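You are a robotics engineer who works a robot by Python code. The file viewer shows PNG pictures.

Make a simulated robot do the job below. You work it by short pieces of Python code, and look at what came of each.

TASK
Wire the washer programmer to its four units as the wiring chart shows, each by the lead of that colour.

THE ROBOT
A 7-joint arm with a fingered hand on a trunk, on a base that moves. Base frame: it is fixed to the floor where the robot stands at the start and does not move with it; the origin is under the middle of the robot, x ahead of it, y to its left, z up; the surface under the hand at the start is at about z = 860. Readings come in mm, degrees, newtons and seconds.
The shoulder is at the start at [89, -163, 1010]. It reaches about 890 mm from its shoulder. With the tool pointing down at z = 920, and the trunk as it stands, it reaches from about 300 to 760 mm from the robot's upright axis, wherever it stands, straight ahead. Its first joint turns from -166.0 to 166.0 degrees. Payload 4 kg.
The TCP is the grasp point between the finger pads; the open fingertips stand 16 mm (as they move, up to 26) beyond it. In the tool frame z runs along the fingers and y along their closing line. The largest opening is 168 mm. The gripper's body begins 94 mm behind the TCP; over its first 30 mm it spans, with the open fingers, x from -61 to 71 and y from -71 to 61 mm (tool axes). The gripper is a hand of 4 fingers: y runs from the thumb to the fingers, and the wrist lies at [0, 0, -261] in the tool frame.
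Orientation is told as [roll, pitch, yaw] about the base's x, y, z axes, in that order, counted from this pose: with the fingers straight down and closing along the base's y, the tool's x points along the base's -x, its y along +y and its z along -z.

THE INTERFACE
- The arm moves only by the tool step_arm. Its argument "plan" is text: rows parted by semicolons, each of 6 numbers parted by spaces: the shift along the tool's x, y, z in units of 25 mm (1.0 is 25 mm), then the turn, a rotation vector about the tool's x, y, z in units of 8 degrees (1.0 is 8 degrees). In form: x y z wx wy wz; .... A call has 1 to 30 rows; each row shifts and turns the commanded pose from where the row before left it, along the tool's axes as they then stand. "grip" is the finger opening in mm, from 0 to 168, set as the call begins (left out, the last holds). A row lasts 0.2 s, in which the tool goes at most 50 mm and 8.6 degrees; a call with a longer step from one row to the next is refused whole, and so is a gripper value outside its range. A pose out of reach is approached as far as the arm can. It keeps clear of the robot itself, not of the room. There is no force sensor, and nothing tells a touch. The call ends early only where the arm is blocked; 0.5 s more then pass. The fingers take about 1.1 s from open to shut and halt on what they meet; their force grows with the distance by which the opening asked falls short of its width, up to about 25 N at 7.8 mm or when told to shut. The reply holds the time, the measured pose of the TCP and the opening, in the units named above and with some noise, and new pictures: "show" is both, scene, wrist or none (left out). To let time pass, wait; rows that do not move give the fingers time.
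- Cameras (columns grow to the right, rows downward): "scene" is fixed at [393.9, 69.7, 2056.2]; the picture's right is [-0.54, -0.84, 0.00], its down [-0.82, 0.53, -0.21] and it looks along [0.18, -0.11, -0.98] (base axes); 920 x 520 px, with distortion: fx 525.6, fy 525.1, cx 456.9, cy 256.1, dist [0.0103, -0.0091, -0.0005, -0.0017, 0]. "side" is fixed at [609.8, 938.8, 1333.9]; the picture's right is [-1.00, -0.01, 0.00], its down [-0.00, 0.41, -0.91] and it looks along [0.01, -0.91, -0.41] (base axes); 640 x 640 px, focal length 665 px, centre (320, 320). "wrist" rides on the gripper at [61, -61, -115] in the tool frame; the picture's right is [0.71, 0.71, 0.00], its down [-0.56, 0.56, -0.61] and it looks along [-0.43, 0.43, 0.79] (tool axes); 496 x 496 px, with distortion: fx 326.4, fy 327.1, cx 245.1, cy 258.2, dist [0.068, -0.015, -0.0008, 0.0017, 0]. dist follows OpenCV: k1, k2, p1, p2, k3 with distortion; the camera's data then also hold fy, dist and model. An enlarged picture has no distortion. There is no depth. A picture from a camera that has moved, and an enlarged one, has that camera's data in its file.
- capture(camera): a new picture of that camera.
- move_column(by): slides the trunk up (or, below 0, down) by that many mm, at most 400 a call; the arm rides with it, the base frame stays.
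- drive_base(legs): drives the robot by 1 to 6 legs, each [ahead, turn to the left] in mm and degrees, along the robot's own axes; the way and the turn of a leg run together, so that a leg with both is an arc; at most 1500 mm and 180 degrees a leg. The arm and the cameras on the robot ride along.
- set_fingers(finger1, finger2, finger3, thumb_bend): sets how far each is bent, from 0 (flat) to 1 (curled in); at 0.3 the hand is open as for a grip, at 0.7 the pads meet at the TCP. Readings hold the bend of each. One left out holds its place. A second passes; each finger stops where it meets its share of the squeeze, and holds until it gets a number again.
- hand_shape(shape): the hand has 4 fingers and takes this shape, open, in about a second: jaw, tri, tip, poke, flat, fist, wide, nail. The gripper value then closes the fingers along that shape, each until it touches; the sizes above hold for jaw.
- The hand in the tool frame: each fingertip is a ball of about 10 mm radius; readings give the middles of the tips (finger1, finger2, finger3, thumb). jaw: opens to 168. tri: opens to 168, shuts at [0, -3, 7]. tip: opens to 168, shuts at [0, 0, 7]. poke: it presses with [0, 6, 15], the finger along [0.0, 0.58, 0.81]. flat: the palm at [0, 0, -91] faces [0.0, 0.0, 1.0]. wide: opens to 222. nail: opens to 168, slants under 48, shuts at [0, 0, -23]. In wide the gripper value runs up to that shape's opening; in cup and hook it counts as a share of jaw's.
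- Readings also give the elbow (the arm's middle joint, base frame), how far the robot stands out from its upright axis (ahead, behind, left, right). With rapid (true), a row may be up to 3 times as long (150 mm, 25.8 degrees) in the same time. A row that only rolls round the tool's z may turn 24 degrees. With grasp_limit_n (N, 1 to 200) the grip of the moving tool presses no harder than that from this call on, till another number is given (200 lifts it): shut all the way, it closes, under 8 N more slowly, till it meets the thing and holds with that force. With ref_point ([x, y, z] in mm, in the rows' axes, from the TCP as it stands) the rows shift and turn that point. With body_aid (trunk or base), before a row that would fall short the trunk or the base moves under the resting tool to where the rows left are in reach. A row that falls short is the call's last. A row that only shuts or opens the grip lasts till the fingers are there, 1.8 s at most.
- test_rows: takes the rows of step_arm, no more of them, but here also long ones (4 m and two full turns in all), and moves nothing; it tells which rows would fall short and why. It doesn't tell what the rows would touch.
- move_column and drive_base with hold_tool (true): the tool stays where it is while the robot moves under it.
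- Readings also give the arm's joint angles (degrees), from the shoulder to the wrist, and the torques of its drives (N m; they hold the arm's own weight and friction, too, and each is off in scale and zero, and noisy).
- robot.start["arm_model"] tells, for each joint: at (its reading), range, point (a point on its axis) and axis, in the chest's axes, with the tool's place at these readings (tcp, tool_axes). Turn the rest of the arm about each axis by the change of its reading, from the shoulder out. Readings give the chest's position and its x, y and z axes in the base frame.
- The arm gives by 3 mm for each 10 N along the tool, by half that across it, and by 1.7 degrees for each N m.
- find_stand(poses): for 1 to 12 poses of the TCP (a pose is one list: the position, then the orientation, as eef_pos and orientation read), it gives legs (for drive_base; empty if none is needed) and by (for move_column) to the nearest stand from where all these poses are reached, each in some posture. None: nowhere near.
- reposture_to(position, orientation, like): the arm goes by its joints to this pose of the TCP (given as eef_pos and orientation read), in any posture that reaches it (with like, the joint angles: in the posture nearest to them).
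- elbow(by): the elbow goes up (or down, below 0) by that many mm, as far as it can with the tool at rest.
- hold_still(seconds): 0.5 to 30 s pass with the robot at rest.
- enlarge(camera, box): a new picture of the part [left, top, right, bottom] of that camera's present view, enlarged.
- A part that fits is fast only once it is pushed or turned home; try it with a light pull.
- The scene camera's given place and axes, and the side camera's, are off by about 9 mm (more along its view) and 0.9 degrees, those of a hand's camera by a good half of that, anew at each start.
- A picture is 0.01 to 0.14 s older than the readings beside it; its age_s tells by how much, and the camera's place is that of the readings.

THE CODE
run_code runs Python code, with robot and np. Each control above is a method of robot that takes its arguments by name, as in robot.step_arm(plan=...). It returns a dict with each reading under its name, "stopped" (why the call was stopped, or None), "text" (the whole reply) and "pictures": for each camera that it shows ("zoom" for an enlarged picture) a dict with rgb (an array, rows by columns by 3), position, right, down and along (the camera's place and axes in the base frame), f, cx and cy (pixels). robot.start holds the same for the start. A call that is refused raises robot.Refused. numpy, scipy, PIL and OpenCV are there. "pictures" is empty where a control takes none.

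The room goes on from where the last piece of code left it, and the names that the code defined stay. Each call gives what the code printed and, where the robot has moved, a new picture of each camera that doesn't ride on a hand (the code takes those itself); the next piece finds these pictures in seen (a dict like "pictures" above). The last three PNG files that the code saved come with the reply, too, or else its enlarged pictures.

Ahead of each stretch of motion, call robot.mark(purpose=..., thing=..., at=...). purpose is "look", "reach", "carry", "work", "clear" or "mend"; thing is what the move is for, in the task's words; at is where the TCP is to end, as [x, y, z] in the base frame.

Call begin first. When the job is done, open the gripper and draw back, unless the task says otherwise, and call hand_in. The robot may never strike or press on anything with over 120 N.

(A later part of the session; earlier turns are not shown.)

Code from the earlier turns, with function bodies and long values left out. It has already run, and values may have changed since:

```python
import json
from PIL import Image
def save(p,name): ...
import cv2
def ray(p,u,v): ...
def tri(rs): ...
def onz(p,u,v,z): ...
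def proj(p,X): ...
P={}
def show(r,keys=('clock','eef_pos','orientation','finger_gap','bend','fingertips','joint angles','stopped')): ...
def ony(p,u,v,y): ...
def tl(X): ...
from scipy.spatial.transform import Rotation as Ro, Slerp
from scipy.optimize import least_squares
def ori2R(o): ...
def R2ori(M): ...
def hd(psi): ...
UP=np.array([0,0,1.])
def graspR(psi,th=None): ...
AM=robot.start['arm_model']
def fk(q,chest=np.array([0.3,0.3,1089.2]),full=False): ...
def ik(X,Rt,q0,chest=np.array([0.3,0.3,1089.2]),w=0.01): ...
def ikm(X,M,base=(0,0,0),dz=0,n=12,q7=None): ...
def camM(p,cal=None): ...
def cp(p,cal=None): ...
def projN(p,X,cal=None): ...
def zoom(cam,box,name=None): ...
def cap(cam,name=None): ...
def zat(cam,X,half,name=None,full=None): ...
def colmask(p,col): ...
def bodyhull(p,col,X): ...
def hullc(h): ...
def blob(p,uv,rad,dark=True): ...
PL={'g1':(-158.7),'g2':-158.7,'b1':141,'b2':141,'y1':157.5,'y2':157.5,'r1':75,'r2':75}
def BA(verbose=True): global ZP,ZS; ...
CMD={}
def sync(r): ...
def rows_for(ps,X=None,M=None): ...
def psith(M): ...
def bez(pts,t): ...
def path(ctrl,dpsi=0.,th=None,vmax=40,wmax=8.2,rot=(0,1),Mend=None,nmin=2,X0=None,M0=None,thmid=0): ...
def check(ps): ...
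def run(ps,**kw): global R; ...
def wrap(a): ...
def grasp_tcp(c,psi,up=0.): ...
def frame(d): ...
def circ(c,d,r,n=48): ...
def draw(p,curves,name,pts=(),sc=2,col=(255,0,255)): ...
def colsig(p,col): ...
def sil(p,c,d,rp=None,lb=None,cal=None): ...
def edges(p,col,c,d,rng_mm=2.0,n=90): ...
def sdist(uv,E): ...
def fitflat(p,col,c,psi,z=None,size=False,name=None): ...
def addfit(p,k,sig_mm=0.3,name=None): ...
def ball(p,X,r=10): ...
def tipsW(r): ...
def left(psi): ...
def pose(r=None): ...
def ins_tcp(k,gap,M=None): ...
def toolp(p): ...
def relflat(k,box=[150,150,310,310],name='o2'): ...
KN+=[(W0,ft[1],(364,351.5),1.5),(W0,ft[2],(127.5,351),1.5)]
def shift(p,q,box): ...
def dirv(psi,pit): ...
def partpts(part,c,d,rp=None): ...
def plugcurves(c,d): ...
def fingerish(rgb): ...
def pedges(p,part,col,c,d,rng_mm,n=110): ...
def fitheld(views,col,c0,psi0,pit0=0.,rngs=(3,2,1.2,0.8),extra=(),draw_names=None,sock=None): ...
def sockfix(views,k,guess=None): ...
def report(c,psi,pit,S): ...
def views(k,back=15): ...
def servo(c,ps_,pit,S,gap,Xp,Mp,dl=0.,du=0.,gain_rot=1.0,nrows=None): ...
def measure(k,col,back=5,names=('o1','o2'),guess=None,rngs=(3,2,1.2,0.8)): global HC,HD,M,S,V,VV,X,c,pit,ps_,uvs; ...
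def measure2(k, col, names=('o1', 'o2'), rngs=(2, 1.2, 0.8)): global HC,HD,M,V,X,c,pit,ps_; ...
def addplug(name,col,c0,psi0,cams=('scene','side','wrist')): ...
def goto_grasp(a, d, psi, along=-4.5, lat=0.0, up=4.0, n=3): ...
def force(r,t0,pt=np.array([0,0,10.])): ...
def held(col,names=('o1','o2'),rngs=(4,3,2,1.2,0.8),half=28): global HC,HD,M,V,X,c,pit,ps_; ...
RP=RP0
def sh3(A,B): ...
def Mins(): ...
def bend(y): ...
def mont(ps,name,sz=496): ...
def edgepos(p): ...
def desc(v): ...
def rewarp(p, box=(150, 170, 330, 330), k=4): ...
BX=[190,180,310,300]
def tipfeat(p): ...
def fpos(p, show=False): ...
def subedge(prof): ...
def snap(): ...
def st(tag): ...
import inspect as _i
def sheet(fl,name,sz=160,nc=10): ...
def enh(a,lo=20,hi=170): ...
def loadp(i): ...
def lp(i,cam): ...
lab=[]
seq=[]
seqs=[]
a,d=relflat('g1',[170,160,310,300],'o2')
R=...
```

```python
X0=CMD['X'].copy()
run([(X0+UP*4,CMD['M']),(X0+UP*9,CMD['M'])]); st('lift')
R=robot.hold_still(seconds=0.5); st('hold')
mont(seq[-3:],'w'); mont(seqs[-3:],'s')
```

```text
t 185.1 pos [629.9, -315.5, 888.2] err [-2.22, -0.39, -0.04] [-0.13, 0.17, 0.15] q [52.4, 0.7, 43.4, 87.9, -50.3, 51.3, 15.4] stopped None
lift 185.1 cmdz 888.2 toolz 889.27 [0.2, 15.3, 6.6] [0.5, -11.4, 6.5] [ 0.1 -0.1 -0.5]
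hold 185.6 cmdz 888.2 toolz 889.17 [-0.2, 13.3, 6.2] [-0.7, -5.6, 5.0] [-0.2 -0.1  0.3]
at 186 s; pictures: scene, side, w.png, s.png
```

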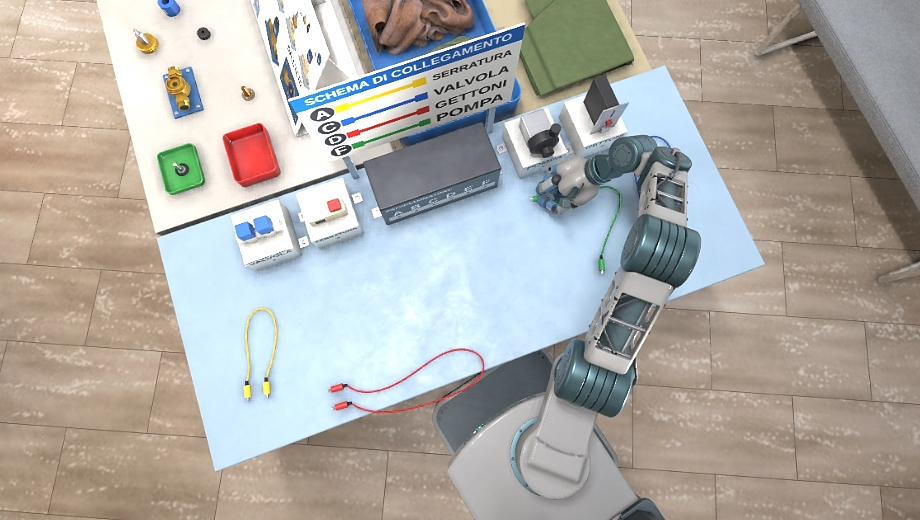

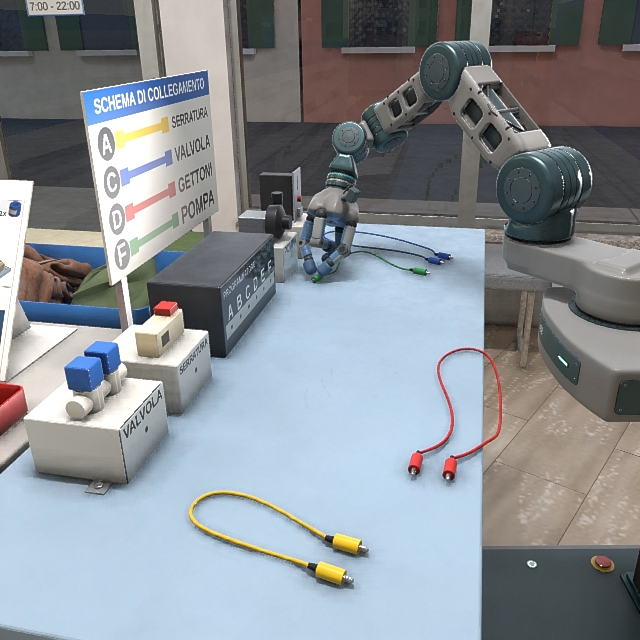

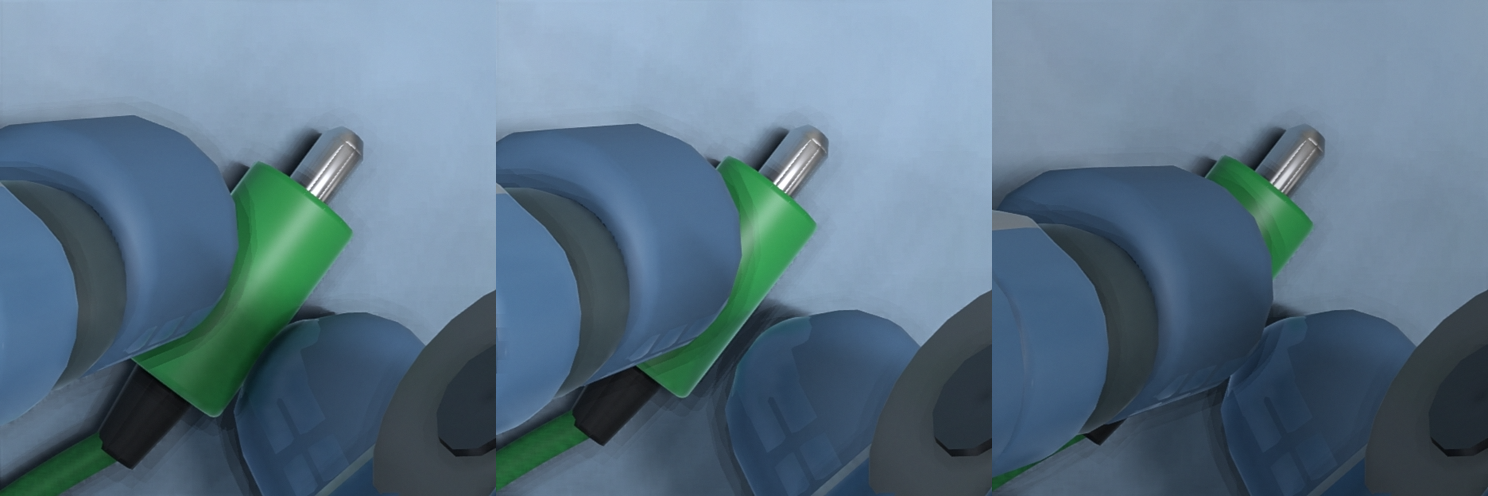

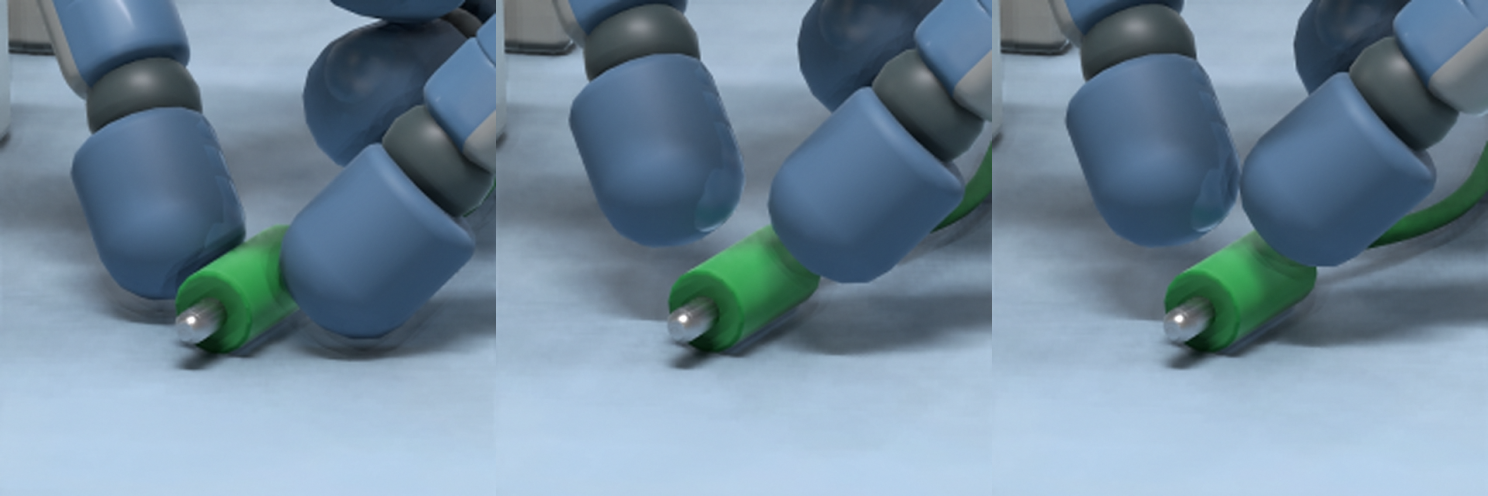

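```python
def RW(p): return rewarp(p,(190,180,310,300),5)
ref=RW(seq[5]); Image.fromarray(ref).save('t1.png')
def grad(im):
    g=cv2.GaussianBlur(np.log(im.astype('f4').mean(2)+8),(0,0),1.5); return np.dstack([cv2.Sobel(g,cv2.CV_32F,1,0),cv2.Sobel(g,cv2.CV_32F,0,1)])
gr=grad(ref)
TT=(40,125,215,200); TF=(385,365,520,410)   # x0,y0,x1,y1
def match(im,T,rg=(70,70)):
    g=grad(im); t=gr[T[1]:T[3],T[0]:T[2]]; pad=80; g=cv2.copyMakeBorder(g,pad,pad,pad,pad,cv2.BORDER_CONSTANT)
    sub=g[T[1]+pad-rg[1]:T[3]+pad+rg[1],T[0]+pad-rg[0]:T[2]+pad+rg[0]]
    r=cv2.matchTemplate(sub,t,cv2.TM_CCORR_NORMED); j,i=np.unravel_index(np.nanargmax(r),r.shape); return i-rg[0],j-rg[1],round(float(r[j,i]),2)
for i,p in enumerate(seq): im=RW(p); print('seq',i,match(im,TT),match(im,TF))
for i in [177,181,183,191,197,203,246,270,298,302,310,325,329,343,347,358,361,386,390,404,407,437,441,458,469,472,517,565,569,585,589,621,625]:
    im=RW(lp(i,'wrist')); print(i,dict(lab).get(i),match(im,TT),match(im,TF))
```

```text
seq 0 (np.int64(-34), np.int64(-56), 0.42) (np.int64(35), np.int64(32), 0.74)
seq 1 (np.int64(-34), np.int64(-32), 0.55) (np.int64(16), np.int64(17), 0.83)
seq 2 (np.int64(-24), np.int64(-12), 0.85) (np.int64(1), np.int64(4), 0.98)
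seq 3 (np.int64(-14), np.int64(-6), 0.9) (np.int64(-1), np.int64(0), 0.98)
seq 4 (np.int64(-9), np.int64(-4), 0.95) (np.int64(-1), np.int64(0), 0.98)
seq 5 (np.int64(0), np.int64(0), 1.0) (np.int64(0), np.int64(0), 1.0)
seq 6 (np.int64(9), np.int64(10), 0.99) (np.int64(-6), np.int64(-3), 0.61)
seq 7 (np.int64(26), np.int64(59), 0.73) (np.int64(-6), np.int64(-3), 0.64)
177 None (np.int64(-34), np.int64(-30), 0.39) (np.int64(20), np.int64(-16), 0.33)
181 None (np.int64(-5), np.int64(-11), 0.37) (np.int64(23), np.int64(-26), 0.32)
183 None (np.int64(4), np.int64(2), 0.36) (np.int64(26), np.int64(-25), 0.3)
191 None (np.int64(12), np.int64(9), 0.37) (np.int64(19), np.int64(-25), 0.32)
197 None (np.int64(28), np.int64(28), 0.96) (np.int64(4), np.int64(-8), 0.58)
203 None (np.int64(40), np.int64(28), 0.68) (np.int64(3), np.int64(-8), 0.6)
246 5.7 (np.int64(33), np.int64(24), 0.85) (np.int64(6), np.int64(-7), 0.87)
270 4.4 (np.int64(-5), np.int64(1), 0.93) (np.int64(-3), np.int64(-6), 0.93)
298 3.7 (np.int64(-8), np.int64(-6), 0.96) (np.int64(-11), np.int64(-13), 0.92)
302 11.3 (np.int64(-10), np.int64(-8), 0.97) (np.int64(-6), np.int64(4), 0.67)
310 38.6 (np.int64(40), np.int64(3), 0.45) (np.int64(-9), np.int64(-3), 0.6)
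325 4.0 (np.int64(-38), np.int64(-26), 0.87) (np.int64(-9), np.int64(-3), 0.92)
329 12.4 (np.int64(-38), np.int64(-26), 0.88) (np.int64(-9), np.int64(-3), 0.72)
343 4.0 (np.int64(-16), np.int64(4), 0.7) (np.int64(-9), np.int64(-11), 0.91)
347 10.6 (np.int64(-18), np.int64(-4), 0.82) (np.int64(-26), np.int64(-15), 0.74)
358 3.2 (np.int64(-18), np.int64(-7), 0.85) (np.int64(-10), np.int64(-6), 0.94)
361 11.3 (np.int64(-11), np.int64(0), 0.87) (np.int64(-19), np.int64(-12), 0.77)
386 3.5 (np.int64(-32), np.int64(-17), 0.84) (np.int64(-11), np.int64(-7), 0.93)
390 10.4 (np.int64(-34), np.int64(-21), 0.77) (np.int64(14), np.int64(15), 0.69)
404 6.9 (np.int64(6), np.int64(9), 0.97) (np.int64(-23), np.int64(-16), 0.9)
407 13.0 (np.int64(4), np.int64(13), 0.88) (np.int64(-34), np.int64(-25), 0.68)
437 4.3 (np.int64(-21), np.int64(-9), 0.87) (np.int64(4), np.int64(7), 0.88)
441 10.8 (np.int64(-17), np.int64(-6), 0.85) (np.int64(3), np.int64(8), 0.76)
458 4.6 (np.int64(-21), np.int64(-23), 0.97) (np.int64(-30), np.int64(-25), 0.94)
469 3.9 (np.int64(-34), np.int64(-40), 0.53) (np.int64(-43), np.int64(-29), 0.94)
472 8.7 (np.int64(-35), np.int64(-27), 0.54) (np.int64(-61), np.int64(-38), 0.68)
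517 5.6 (np.int64(31), np.int64(37), 0.92) (np.int64(6), np.int64(-4), 0.95)
565 5.8 (np.int64(24), np.int64(24), 0.99) (np.int64(15), np.int64(6), 0.86)
569 12.4 (np.int64(22), np.int64(27), 0.94) (np.int64(5), np.int64(1), 0.69)
585 4.0 (np.int64(-5), np.int64(0), 0.96) (np.int64(-19), np.int64(-14), 0.96)
589 12.8 (np.int64(-4), np.int64(-2), 0.98) (np.int64(-28), np.int64(-17), 0.64)
621 4.0 (np.int64(7), np.int64(10), 0.96) (np.int64(-4), np.int64(-6), 0.96)
625 11.3 (np.int64(12), np.int64(28), 0.77) (np.int64(-7), np.int64(-8), 0.73)
at 186 s; pictures: t1.png
```

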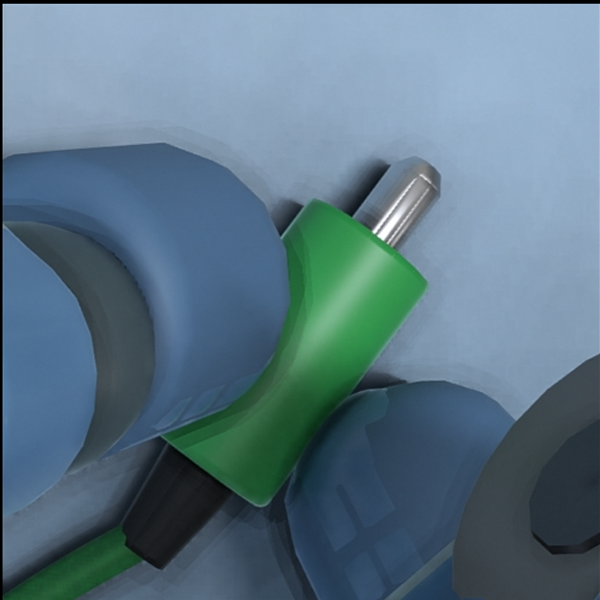

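```python
def fitw(p,col,c0,psi0,pit0=0.,rngs=(3,2,1.2,0.8),fixpit=False):
    x=np.r_[c0,psi0,pit0]; x0=x.copy()
    for rg in rngs:
        EE=[(p,part)+pedges(p,part,col,x[:3],dirv(x[3],x[4]),rg if part=='body' else min(rg,1.5)) for part in('body',)]
        def f(x):
            d=dirv(x[3],x[4])
            return np.concatenate([sdist(projN(p,partpts(part,x[:3],d,RP)),E)/sc for p,part,E,sc in EE if len(E)]+[(x-x0)*[.005,.005,.005,.002,1. if fixpit else .002]])
        s=least_squares(f,x,loss='cauchy',f_scale=0.2*rg/1.2,x_scale=[1,1,1,3,3]); x=s.x
    return x,len(EE[0][2]),np.median(np.abs(s.fun))
for i,p in [('s0',seq[0]),('s2',seq[2]),('s5',seq[5])]+[(i,lp(i,'wrist')) for i in [173,175,177,181,183,187,191,197,200,203,296,298,302,305,517,565,585]]:
    X,M=toolp(p); ps0=psith(M)[0]; pin=X+M@np.array([0,0,7.])
    o=[]
    for fp in (True,False):
        x,n,e=fitw(p,'g',pin+4.5*hd(ps0)-4.5*UP,ps0,0.,fixpit=fp); dv=dirv(x[3],x[4]); d=x[:3]-pin; al=d@dv; pr=d-al*dv
        o.append('along %.1f left %.2f up %.2f yaw %.1f pit %.1f n %d e %.2f'%(al,pr@left(x[3]),pr[2],wrap(x[3]-ps0),x[4],n,e))
    print(i,'tabledepth %.1f'%(pin[2]-ZP),' | '.join(o))
```

```text
s0 tabledepth 3.7 along 3.6 left -0.49 up -5.52 yaw 0.1 pit 0.0 n 110 e 0.06 | along 3.4 left -0.49 up -5.53 yaw 0.9 pit 1.8 n 110 e 0.07
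s2 tabledepth 4.0 along 3.3 left 0.50 up -4.47 yaw 0.1 pit 0.0 n 81 e 0.07 | along 3.3 left 0.43 up -4.60 yaw 0.7 pit 1.2 n 81 e 0.07
s5 tabledepth 4.7 along 3.5 left -0.01 up -4.59 yaw -0.1 pit 0.0 n 77 e 0.06 | along 3.6 left -0.22 up -5.00 yaw 0.7 pit 1.6 n 77 e 0.07
173 tabledepth 3.6 along 4.6 left 1.05 up -4.08 yaw -0.3 pit 0.0 n 97 e 0.05 | along 4.6 left 0.87 up -4.46 yaw 0.7 pit 2.3 n 97 e 0.04
175 tabledepth 3.8 along 4.8 left 0.92 up -4.09 yaw -0.3 pit 0.0 n 82 e 0.04 | along 4.8 left 0.73 up -4.47 yaw 0.8 pit 2.2 n 82 e 0.05
177 tabledepth 3.8 along 4.9 left 0.92 up -4.26 yaw -0.4 pit 0.0 n 81 e 0.05 | along 4.9 left 0.73 up -4.63 yaw 0.5 pit 1.8 n 82 e 0.04
181 tabledepth 5.3 along 5.8 left -0.37 up -6.03 yaw -0.6 pit -0.0 n 76 e 0.06 | along 5.7 left -0.56 up -6.36 yaw 0.4 pit 1.9 n 76 e 0.05
183 tabledepth 12.0 along 5.5 left -1.05 up -6.77 yaw 2.2 pit 0.0 n 73 e 0.07 | along 5.4 left -1.19 up -7.01 yaw 3.1 pit 1.6 n 73 e 0.06
187 tabledepth 12.1 along 5.5 left -1.68 up -7.14 yaw 2.5 pit 0.0 n 72 e 0.07 | along 5.4 left -1.85 up -7.42 yaw 3.3 pit 1.6 n 72 e 0.06
191 tabledepth 12.1 along 5.5 left -1.67 up -7.10 yaw 2.5 pit 0.0 n 72 e 0.07 | along 5.4 left -1.83 up -7.35 yaw 3.3 pit 1.4 n 72 e 0.06
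197 tabledepth 37.9 along 5.7 left -2.88 up -9.08 yaw 3.5 pit 0.0 n 70 e 0.06 | along 6.1 left -2.65 up -8.63 yaw 1.4 pit -3.9 n 71 e 0.05
200 tabledepth 37.9 along 5.6 left -2.50 up -8.40 yaw 3.3 pit 0.0 n 71 e 0.07 | along 6.0 left -2.49 up -8.37 yaw 1.6 pit -3.3 n 71 e 0.06
203 tabledepth 39.1 along 5.4 left -2.35 up -8.25 yaw 3.9 pit 0.0 n 71 e 0.06 | along 5.9 left -2.38 up -8.24 yaw 1.8 pit -4.3 n 71 e 0.06
296 tabledepth 3.7 along 4.4 left 1.19 up -3.82 yaw 0.7 pit 0.0 n 78 e 0.07 | along 4.5 left 0.99 up -4.23 yaw 1.2 pit 1.2 n 78 e 0.08
298 tabledepth 3.7 along 4.4 left 1.14 up -3.90 yaw 0.7 pit 0.0 n 78 e 0.07 | along 4.5 left 0.94 up -4.35 yaw 1.2 pit 1.3 n 78 e 0.08
302 tabledepth 11.3 along 4.8 left -0.78 up -6.52 yaw -5.2 pit -4.1 n 81 e 0.08 | along 3.9 left 0.14 up -4.75 yaw -2.4 pit 1.5 n 80 e 0.08
305 tabledepth 11.3 along 4.7 left -0.78 up -6.47 yaw -5.0 pit -3.6 n 81 e 0.06 | along 4.0 left 0.05 up -4.88 yaw -2.4 pit 1.7 n 80 e 0.07
517 tabledepth 5.6 along 4.4 left -2.18 up -6.17 yaw 1.6 pit 0.0 n 70 e 0.07 | along 4.9 left -2.50 up -6.77 yaw -0.3 pit -3.7 n 70 e 0.07
565 tabledepth 5.8 along 4.6 left -2.37 up -5.14 yaw 3.7 pit 0.0 n 75 e 0.04 | along 4.6 left -2.50 up -5.38 yaw 4.2 pit 1.0 n 75 e 0.04
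585 tabledepth 4.0 along 5.2 left 0.66 up -4.99 yaw 1.3 pit 0.0 n 76 e 0.11 | along 5.1 left 0.75 up -5.23 yaw 1.5 pit 2.8 n 76 e 0.13
at 186 s; pictures: none, as the robot has not moved
```

```python
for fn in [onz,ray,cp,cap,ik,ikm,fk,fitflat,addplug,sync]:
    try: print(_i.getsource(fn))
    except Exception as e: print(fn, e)
print(KN, AM)
sc0=cap('scene')
for uv in [(765,264),(667,66),(216,470),(157,235)]:
    print(uv,onz(cp(sc0),*uv,862.5))
p=zoom('scene',[500,110,800,300]); save(p,'t1.png')
im=Image.open('/workdir/runs/start0/pics/000_scene.png'); im.resize((1840,1040)).save('t2.png')
```

```text
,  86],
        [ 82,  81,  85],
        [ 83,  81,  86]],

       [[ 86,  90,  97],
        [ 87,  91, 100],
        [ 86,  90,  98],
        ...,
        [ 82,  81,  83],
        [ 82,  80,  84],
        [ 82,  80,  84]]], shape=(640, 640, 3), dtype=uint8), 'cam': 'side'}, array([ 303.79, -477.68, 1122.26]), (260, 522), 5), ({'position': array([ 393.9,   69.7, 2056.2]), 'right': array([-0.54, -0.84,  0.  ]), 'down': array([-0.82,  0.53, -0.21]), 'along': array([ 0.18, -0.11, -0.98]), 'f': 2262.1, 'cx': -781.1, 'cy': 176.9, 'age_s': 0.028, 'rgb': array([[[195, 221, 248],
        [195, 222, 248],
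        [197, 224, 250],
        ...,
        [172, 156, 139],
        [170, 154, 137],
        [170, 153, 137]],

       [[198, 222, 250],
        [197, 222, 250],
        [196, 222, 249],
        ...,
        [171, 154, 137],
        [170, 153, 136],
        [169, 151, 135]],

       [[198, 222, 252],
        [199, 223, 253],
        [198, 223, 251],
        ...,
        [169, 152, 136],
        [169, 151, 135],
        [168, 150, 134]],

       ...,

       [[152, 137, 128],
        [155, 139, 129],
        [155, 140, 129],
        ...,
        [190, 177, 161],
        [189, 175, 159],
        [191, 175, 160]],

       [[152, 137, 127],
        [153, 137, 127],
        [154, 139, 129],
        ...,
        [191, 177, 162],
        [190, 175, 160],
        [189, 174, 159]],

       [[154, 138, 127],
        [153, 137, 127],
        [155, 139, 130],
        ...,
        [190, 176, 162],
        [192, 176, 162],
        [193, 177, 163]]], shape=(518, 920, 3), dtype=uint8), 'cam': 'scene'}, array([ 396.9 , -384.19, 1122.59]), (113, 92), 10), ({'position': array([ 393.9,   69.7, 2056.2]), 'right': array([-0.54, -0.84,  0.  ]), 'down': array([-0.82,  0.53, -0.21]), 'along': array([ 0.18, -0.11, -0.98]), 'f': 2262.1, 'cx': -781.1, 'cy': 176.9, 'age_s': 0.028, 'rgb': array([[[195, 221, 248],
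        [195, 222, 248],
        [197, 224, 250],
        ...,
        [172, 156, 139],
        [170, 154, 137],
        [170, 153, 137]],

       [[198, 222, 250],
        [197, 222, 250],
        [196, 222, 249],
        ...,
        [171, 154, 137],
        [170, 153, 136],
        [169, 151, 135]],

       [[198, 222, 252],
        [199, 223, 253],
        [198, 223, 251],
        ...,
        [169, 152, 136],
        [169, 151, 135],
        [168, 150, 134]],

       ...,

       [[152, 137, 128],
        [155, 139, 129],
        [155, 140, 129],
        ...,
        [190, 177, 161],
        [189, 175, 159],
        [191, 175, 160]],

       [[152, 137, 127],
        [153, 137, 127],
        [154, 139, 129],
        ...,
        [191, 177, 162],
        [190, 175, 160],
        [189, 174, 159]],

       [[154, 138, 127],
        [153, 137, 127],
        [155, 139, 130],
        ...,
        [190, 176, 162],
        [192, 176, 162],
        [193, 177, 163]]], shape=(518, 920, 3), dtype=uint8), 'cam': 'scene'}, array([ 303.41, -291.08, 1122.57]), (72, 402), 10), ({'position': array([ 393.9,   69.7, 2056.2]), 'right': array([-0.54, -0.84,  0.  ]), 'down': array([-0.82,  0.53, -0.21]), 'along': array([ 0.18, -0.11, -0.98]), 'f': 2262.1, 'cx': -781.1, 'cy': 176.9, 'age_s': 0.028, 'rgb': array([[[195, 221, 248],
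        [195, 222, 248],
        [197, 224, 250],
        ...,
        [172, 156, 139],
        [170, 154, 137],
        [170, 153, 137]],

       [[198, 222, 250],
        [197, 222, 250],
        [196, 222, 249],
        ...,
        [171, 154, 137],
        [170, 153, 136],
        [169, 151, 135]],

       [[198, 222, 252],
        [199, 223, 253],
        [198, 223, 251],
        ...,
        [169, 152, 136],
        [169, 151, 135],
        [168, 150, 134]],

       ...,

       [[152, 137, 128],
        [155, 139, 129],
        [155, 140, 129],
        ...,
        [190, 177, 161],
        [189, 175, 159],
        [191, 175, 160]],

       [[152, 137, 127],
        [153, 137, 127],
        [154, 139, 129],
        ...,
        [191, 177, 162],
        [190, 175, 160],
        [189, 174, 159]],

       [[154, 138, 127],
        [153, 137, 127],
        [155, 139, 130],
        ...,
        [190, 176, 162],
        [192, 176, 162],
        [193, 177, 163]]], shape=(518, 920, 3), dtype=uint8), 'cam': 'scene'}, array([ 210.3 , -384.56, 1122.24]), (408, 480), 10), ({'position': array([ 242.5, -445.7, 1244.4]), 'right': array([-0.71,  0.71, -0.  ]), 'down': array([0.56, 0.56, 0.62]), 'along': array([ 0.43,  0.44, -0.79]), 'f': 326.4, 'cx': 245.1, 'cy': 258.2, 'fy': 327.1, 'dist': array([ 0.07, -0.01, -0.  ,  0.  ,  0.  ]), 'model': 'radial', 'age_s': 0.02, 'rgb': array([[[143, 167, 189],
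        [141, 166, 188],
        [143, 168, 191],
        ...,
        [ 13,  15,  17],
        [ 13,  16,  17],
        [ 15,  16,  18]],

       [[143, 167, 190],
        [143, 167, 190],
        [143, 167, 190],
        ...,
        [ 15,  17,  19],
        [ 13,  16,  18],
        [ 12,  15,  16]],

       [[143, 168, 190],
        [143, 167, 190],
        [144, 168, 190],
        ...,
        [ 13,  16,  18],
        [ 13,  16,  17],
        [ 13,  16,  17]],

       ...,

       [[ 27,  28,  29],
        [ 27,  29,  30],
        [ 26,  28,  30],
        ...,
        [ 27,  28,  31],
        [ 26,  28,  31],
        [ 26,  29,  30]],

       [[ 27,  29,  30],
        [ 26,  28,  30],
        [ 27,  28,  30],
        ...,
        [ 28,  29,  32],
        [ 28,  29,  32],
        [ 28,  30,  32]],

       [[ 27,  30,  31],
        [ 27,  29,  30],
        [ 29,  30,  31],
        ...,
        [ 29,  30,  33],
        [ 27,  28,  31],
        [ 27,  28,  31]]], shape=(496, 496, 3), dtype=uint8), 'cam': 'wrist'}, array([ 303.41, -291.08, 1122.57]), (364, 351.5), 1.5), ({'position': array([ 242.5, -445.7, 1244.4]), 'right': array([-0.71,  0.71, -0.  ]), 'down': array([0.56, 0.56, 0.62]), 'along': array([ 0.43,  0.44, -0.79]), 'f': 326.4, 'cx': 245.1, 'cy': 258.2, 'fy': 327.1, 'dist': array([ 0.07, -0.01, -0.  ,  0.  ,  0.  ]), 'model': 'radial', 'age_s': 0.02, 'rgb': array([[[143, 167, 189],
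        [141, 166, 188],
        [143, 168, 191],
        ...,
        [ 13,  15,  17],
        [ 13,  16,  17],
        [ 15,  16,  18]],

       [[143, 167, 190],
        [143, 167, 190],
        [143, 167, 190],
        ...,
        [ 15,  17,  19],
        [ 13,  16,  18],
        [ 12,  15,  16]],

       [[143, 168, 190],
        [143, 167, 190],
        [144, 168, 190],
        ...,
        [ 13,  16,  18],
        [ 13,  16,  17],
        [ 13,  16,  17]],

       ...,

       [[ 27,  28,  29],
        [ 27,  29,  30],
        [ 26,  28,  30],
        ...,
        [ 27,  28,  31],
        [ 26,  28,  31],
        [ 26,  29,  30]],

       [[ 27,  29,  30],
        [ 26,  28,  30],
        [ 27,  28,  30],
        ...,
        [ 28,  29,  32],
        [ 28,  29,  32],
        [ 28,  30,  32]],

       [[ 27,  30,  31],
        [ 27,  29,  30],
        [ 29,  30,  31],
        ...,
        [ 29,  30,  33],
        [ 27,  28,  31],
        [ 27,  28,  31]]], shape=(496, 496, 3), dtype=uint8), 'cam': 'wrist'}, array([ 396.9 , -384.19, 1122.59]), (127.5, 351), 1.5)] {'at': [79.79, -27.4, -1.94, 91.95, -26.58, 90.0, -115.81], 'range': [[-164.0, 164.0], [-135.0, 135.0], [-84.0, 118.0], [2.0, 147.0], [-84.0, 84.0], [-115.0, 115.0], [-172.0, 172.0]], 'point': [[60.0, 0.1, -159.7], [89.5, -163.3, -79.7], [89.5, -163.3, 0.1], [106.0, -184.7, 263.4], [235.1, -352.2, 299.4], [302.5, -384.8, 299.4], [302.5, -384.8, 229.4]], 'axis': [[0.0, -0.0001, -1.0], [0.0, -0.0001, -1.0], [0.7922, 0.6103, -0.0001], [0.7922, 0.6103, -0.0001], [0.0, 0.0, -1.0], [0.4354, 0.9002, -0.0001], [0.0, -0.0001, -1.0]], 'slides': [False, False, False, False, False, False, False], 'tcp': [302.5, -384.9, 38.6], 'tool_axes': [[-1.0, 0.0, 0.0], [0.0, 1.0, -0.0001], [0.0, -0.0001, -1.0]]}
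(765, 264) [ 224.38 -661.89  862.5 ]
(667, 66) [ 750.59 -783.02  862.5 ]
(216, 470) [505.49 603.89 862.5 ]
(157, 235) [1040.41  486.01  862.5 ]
at 186 s; pictures: t1.png, t2.png
```

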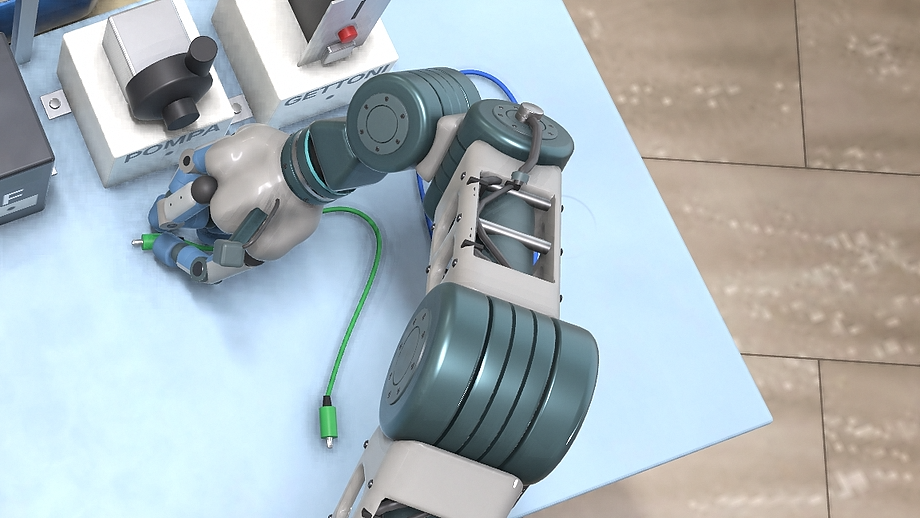

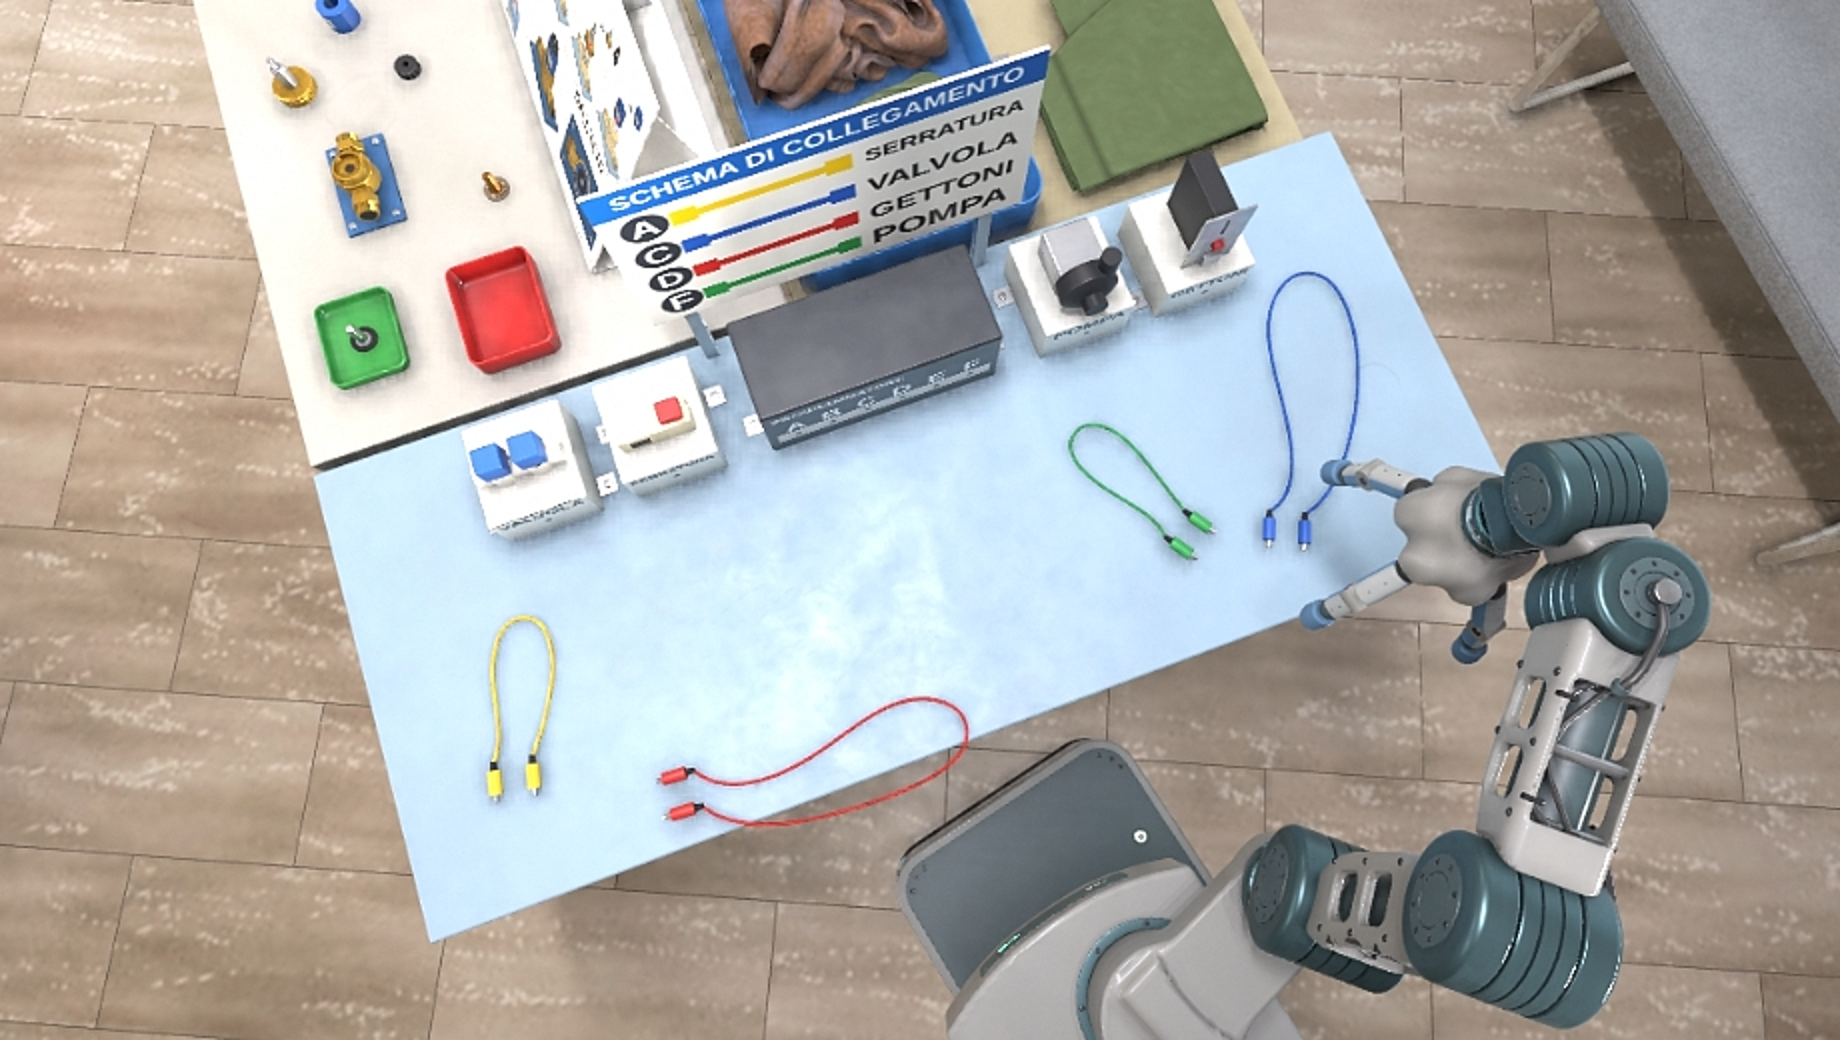

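```python
j=json.load(open('/workdir/runs/start0/pics/000_scene.json')); j['cam']='scene'
def plen(pts,p):
    W=np.array([onz(cp(p),u,v,865.) for u,v in pts]); return np.linalg.norm(np.diff(W,axis=0),axis=1).sum()
G=np.array([(1185,511),(1165,490),(1143,461),(1125,440),(1108,429),(1092,424),(1078,428),(1070,441),(1072,457),(1085,475),(1105,494),(1135,513),(1155,526),(1166,537)])/2-.25
Y=np.array([(496,762),(494,720),(492,680),(495,650),(505,627),(520,617),(537,620),(548,635),(552,670),(548,705),(538,735),(534,756)])/2-.25
print(plen(G,sc0),plen(Y,sc0))
g2=onz(cp(p),329,422,ZP); print(g2,onz(cp(p),330,447,ZP),onz(cp(p),327,397,ZP))
```

```text
349.91006426478606 345.4196190220685
[ 424.57 -341.99  869.27] [ 406.79 -330.09  869.27] [ 442.94 -353.27  869.27]
at 186 s; pictures: none, as the robot has not moved
```

```python
E0=np.array([224.4,-661.9,862.5]); EH=77.55
def uv_(X): d=np.array(X)-E0; return np.array([d@hd(EH-90),d@hd(EH)])
def xy_(u,v,z=ZP): X=E0+hd(EH-90)*u+hd(EH)*v; X[2]=z; return X
robot.mark(purpose='reach',thing='green plug',at=[628,-319,880])
run([(CMD['X']+UP*1.0,CMD['M'])],grasp_limit_n=200)
R=robot.set_fingers(finger2=bend(13.4),thumb_bend=bend(13.4)); print(R['fingertips'])
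a,d=relflat('g1',[170,160,310,300],'o2'); print(uv_(a[0]))
w=zoom('wrist',BX); im=RW(w); print(match(im,TT),match(im,TF))
```

```text
t 186.2 pos [630.4, -315.1, 889.2] err [-1.72, 0.01, -0.04] [-0.13, 0.17, 0.15] q [52.3, 0.7, 43.4, 87.9, -50.4, 51.3, 15.6] stopped None
[[-22.9, -0.3, -52.0], [-0.2, 13.3, 6.2], [-20.4, 0.8, -25.2], [0.6, -12.9, 7.1]]
g1 [ 633.9  -311.38  869.27] 59.9 (56, 0.03666612582083187) pinch rel: along -2.7 left 0.4 up 14.6 psi tool 61.0 tcp [ 630.48 -316.73  889.81]
[324.31 430.56]
(np.int64(-15), np.int64(-3), 0.86) (np.int64(-12), np.int64(-8), 0.6)
at 187 s; pictures: scene, side, o2.png
```

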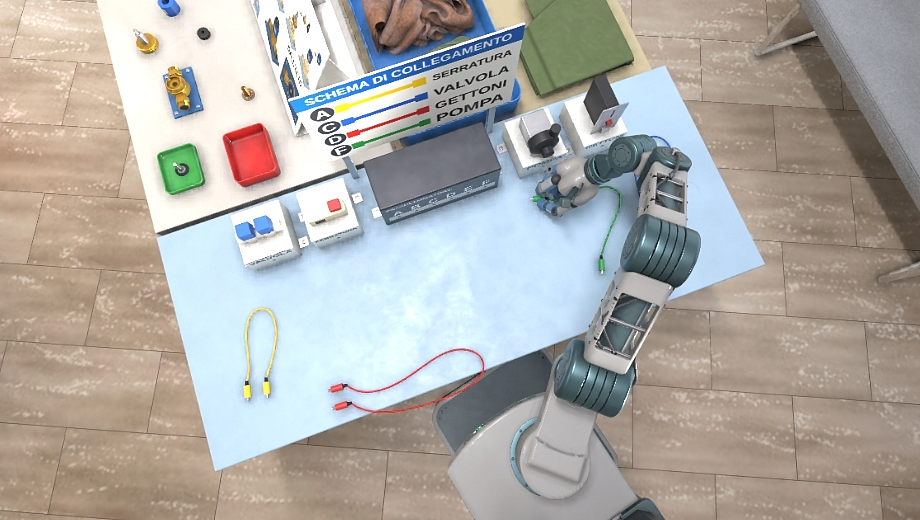

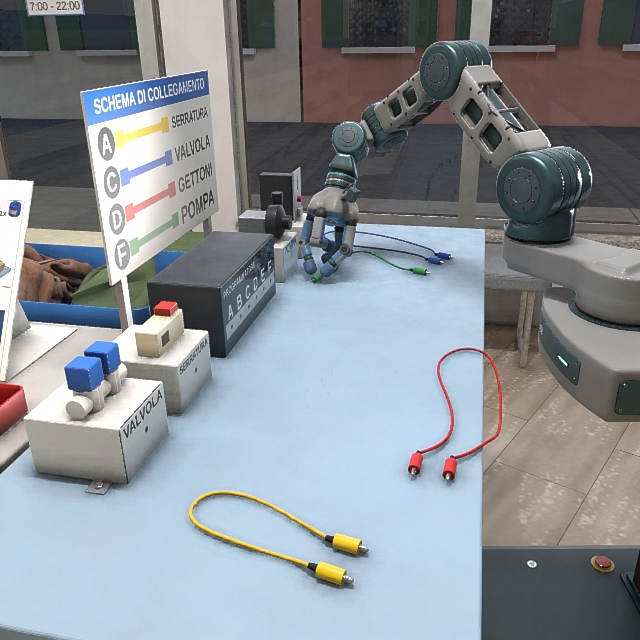

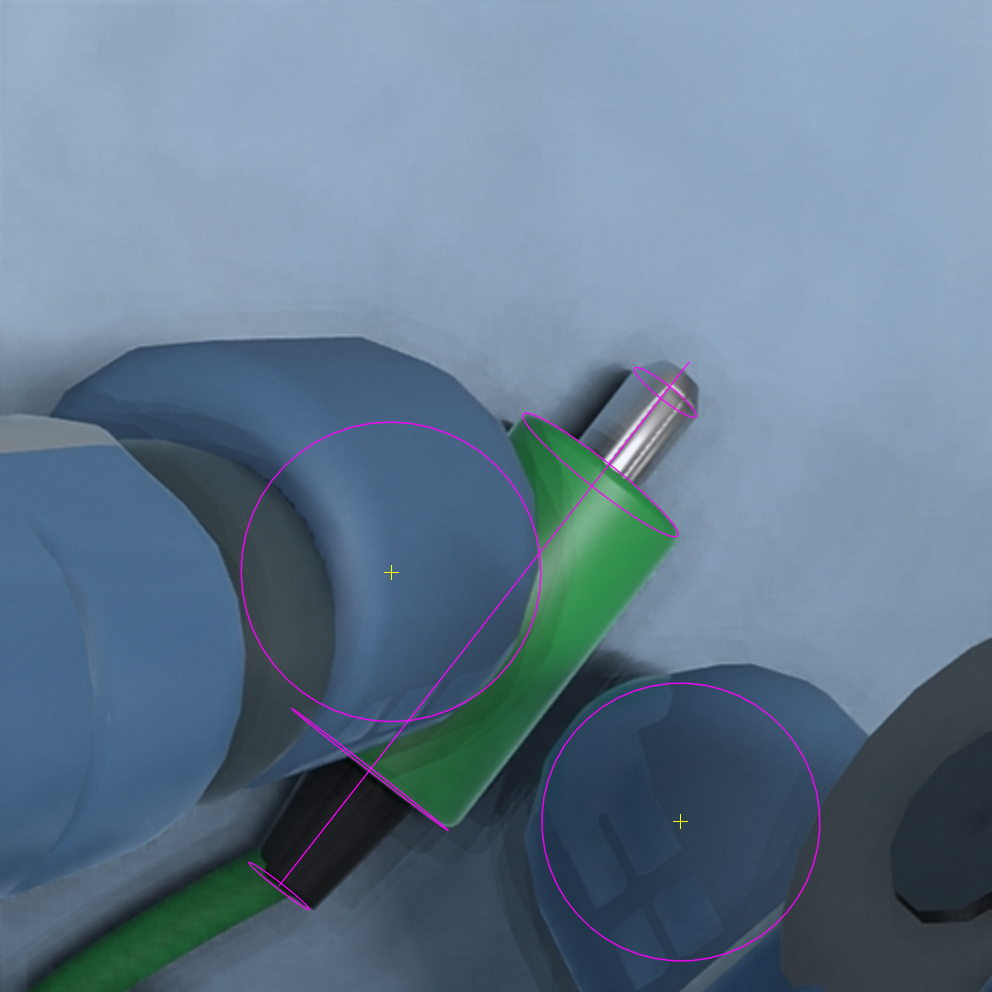

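```python
PZ=np.array([0,0,7.])
def setoff():
    global OFF
    X,M=toolp(cap('wrist')); OFF=CMD['X']-X; return OFF
def RM(psi,th,roll=0.): return Ro.from_rotvec(hd(psi)*np.radians(roll)).as_matrix()@graspR(psi,th)
def ppose(p,psi,th,roll=0.,off=None):
    M=RM(psi,th,roll); return (np.array(p,float)-M@PZ+(OFF if off is None else off),M)
def curve(fn,vmax=30,wmax=8.,nmin=2,ease=True):
    ts=np.linspace(0,1,301); ps=[fn(t) for t in ts]
    c=np.r_[0,np.cumsum([max(np.linalg.norm(b[0]-a[0])/vmax,np.degrees(Ro.from_matrix(a[1].T@b[1]).magnitude())/wmax,1e-9) for a,b in zip(ps,ps[1:])])]
    n=max(nmin,int(np.ceil(c[-1]+(1.0 if ease else 0)))); w=np.ones(n)
    if n>=3 and ease: w[0]=w[-1]=0.5
    return [fn(np.interp(v,c,ts)) for v in np.cumsum(w)/w.sum()*c[-1]]
def sm(t,a=0.,b=1.): s=np.clip((t-a)/(b-a),0,1); return s*s*(3-2*s)
def lin(t,a=0.,b=1.): return float(np.clip((t-a)/(b-a),0,1))
print(setoff())
p0=a[0]-hd(a[1])*6.5+left(a[1])*(-0.4); p0[2]=ZP+4.3
down=[ppose(p0+UP*6,60.3,32),ppose(p0+UP*2,60,32),ppose(p0,60,32)]
p1=xy_(165,478,ZP+4.3); pc=xy_(250,440,ZP+4.3)
f1=lambda t: ppose(bez([p0,pc,p1],t),60+45*lin(t,0.1,1),32-10*lin(t,0.,0.6))
ps=down+curve(f1,vmax=25)
print(len(ps),check(ps))
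p2=xy_(25,490,ZP+4.3)
f2=lambda t: ppose(bez([p1,xy_(95,505,ZP+4.3),p2],t),105+62.5*t,22+6*t)
print(check(ps+curve(f2,vmax=25)))
```

```text
[ 1.64  1.62 -0.58]
11 every row is in reach
fingertips at the last pose, as now bent (base frame): [[500.0, -271.0, 919.0], [502.0, -226.0, 873.0], [497.0, -259.0, 895.0], [475.0, -233.0, 873.0]]
every row is in reach
fingertips at the last pose, as now bent (base frame): [[402.0, -198.0, 914.0], [358.0, -174.0, 873.0], [387.0, -195.0, 892.0], [352.0, -201.0, 873.0]]
at 187 s; pictures: scene, side
```

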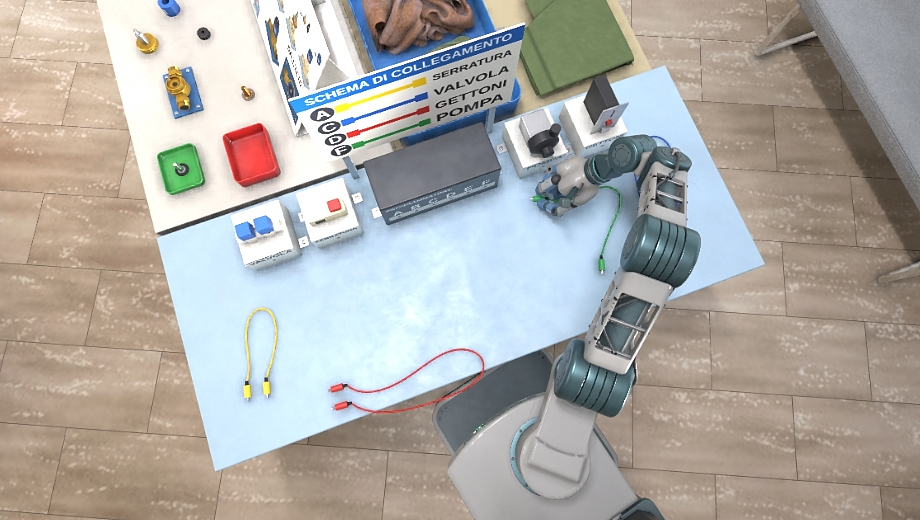

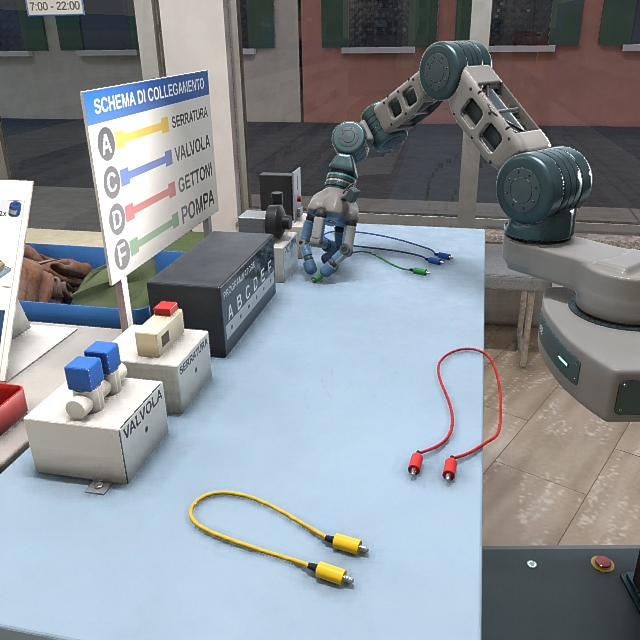

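```python
OFF[2]=0.
down=[ppose(p0+UP*6,60.3,32),ppose(p0+UP*2,60,32),ppose(p0,60,32)]
run(down); st('cage')
robot.mark(purpose='carry',thing='green plug',at=f1(1)[0].round().tolist())
run(curve(f1,vmax=20,wmax=6))
w=zoom('wrist',[170,160,310,300]); X,M=toolp(w); pin=X+M@PZ
P['g1']=np.r_[(pin+6.5*hd(105))[:2],ZP]; PL['g1']=105.
a,d=relflat('g1',[170,160,310,300],'o2'); print(R['fingertips'],uv_(a[0]))
```

```text
t 188.1 pos [629.4, -319.9, 880.5] err [-1.36, -1.1, 0.99] [-0.13, 0.17, 0.05] q [52.5, 0.9, 44.4, 88.1, -49.1, 50.2, 14.6] stopped None
cage 188.1 cmdz 879.5 toolz 880.82 [-0.2, 13.3, 6.2] [0.6, -12.9, 7.1] [0.1 0.2 1.7]
t 190.7 pos [488.6, -234.0, 880.3] err [-2.29, -2.37, 0.24] [-0.17, 0.24, 0.01] q [63.3, -25.7, 21.4, 120.5, -22.2, 53.9, -36.2] stopped None
g1 [ 490.47 -226.21  869.27] 106.3 (64, 0.05086525221744976) pinch rel: along -5.4 left 2.2 up 5.0 psi tool 105.0 tcp [ 490.57 -234.55  880.76]
[[-22.9, -0.3, -52.0], [-0.7, 15.3, 6.0], [-20.4, 0.8, -25.2], [0.6, -12.9, 8.2]] [165.88 482.81]
at 191 s; pictures: scene, side, o2.png
```

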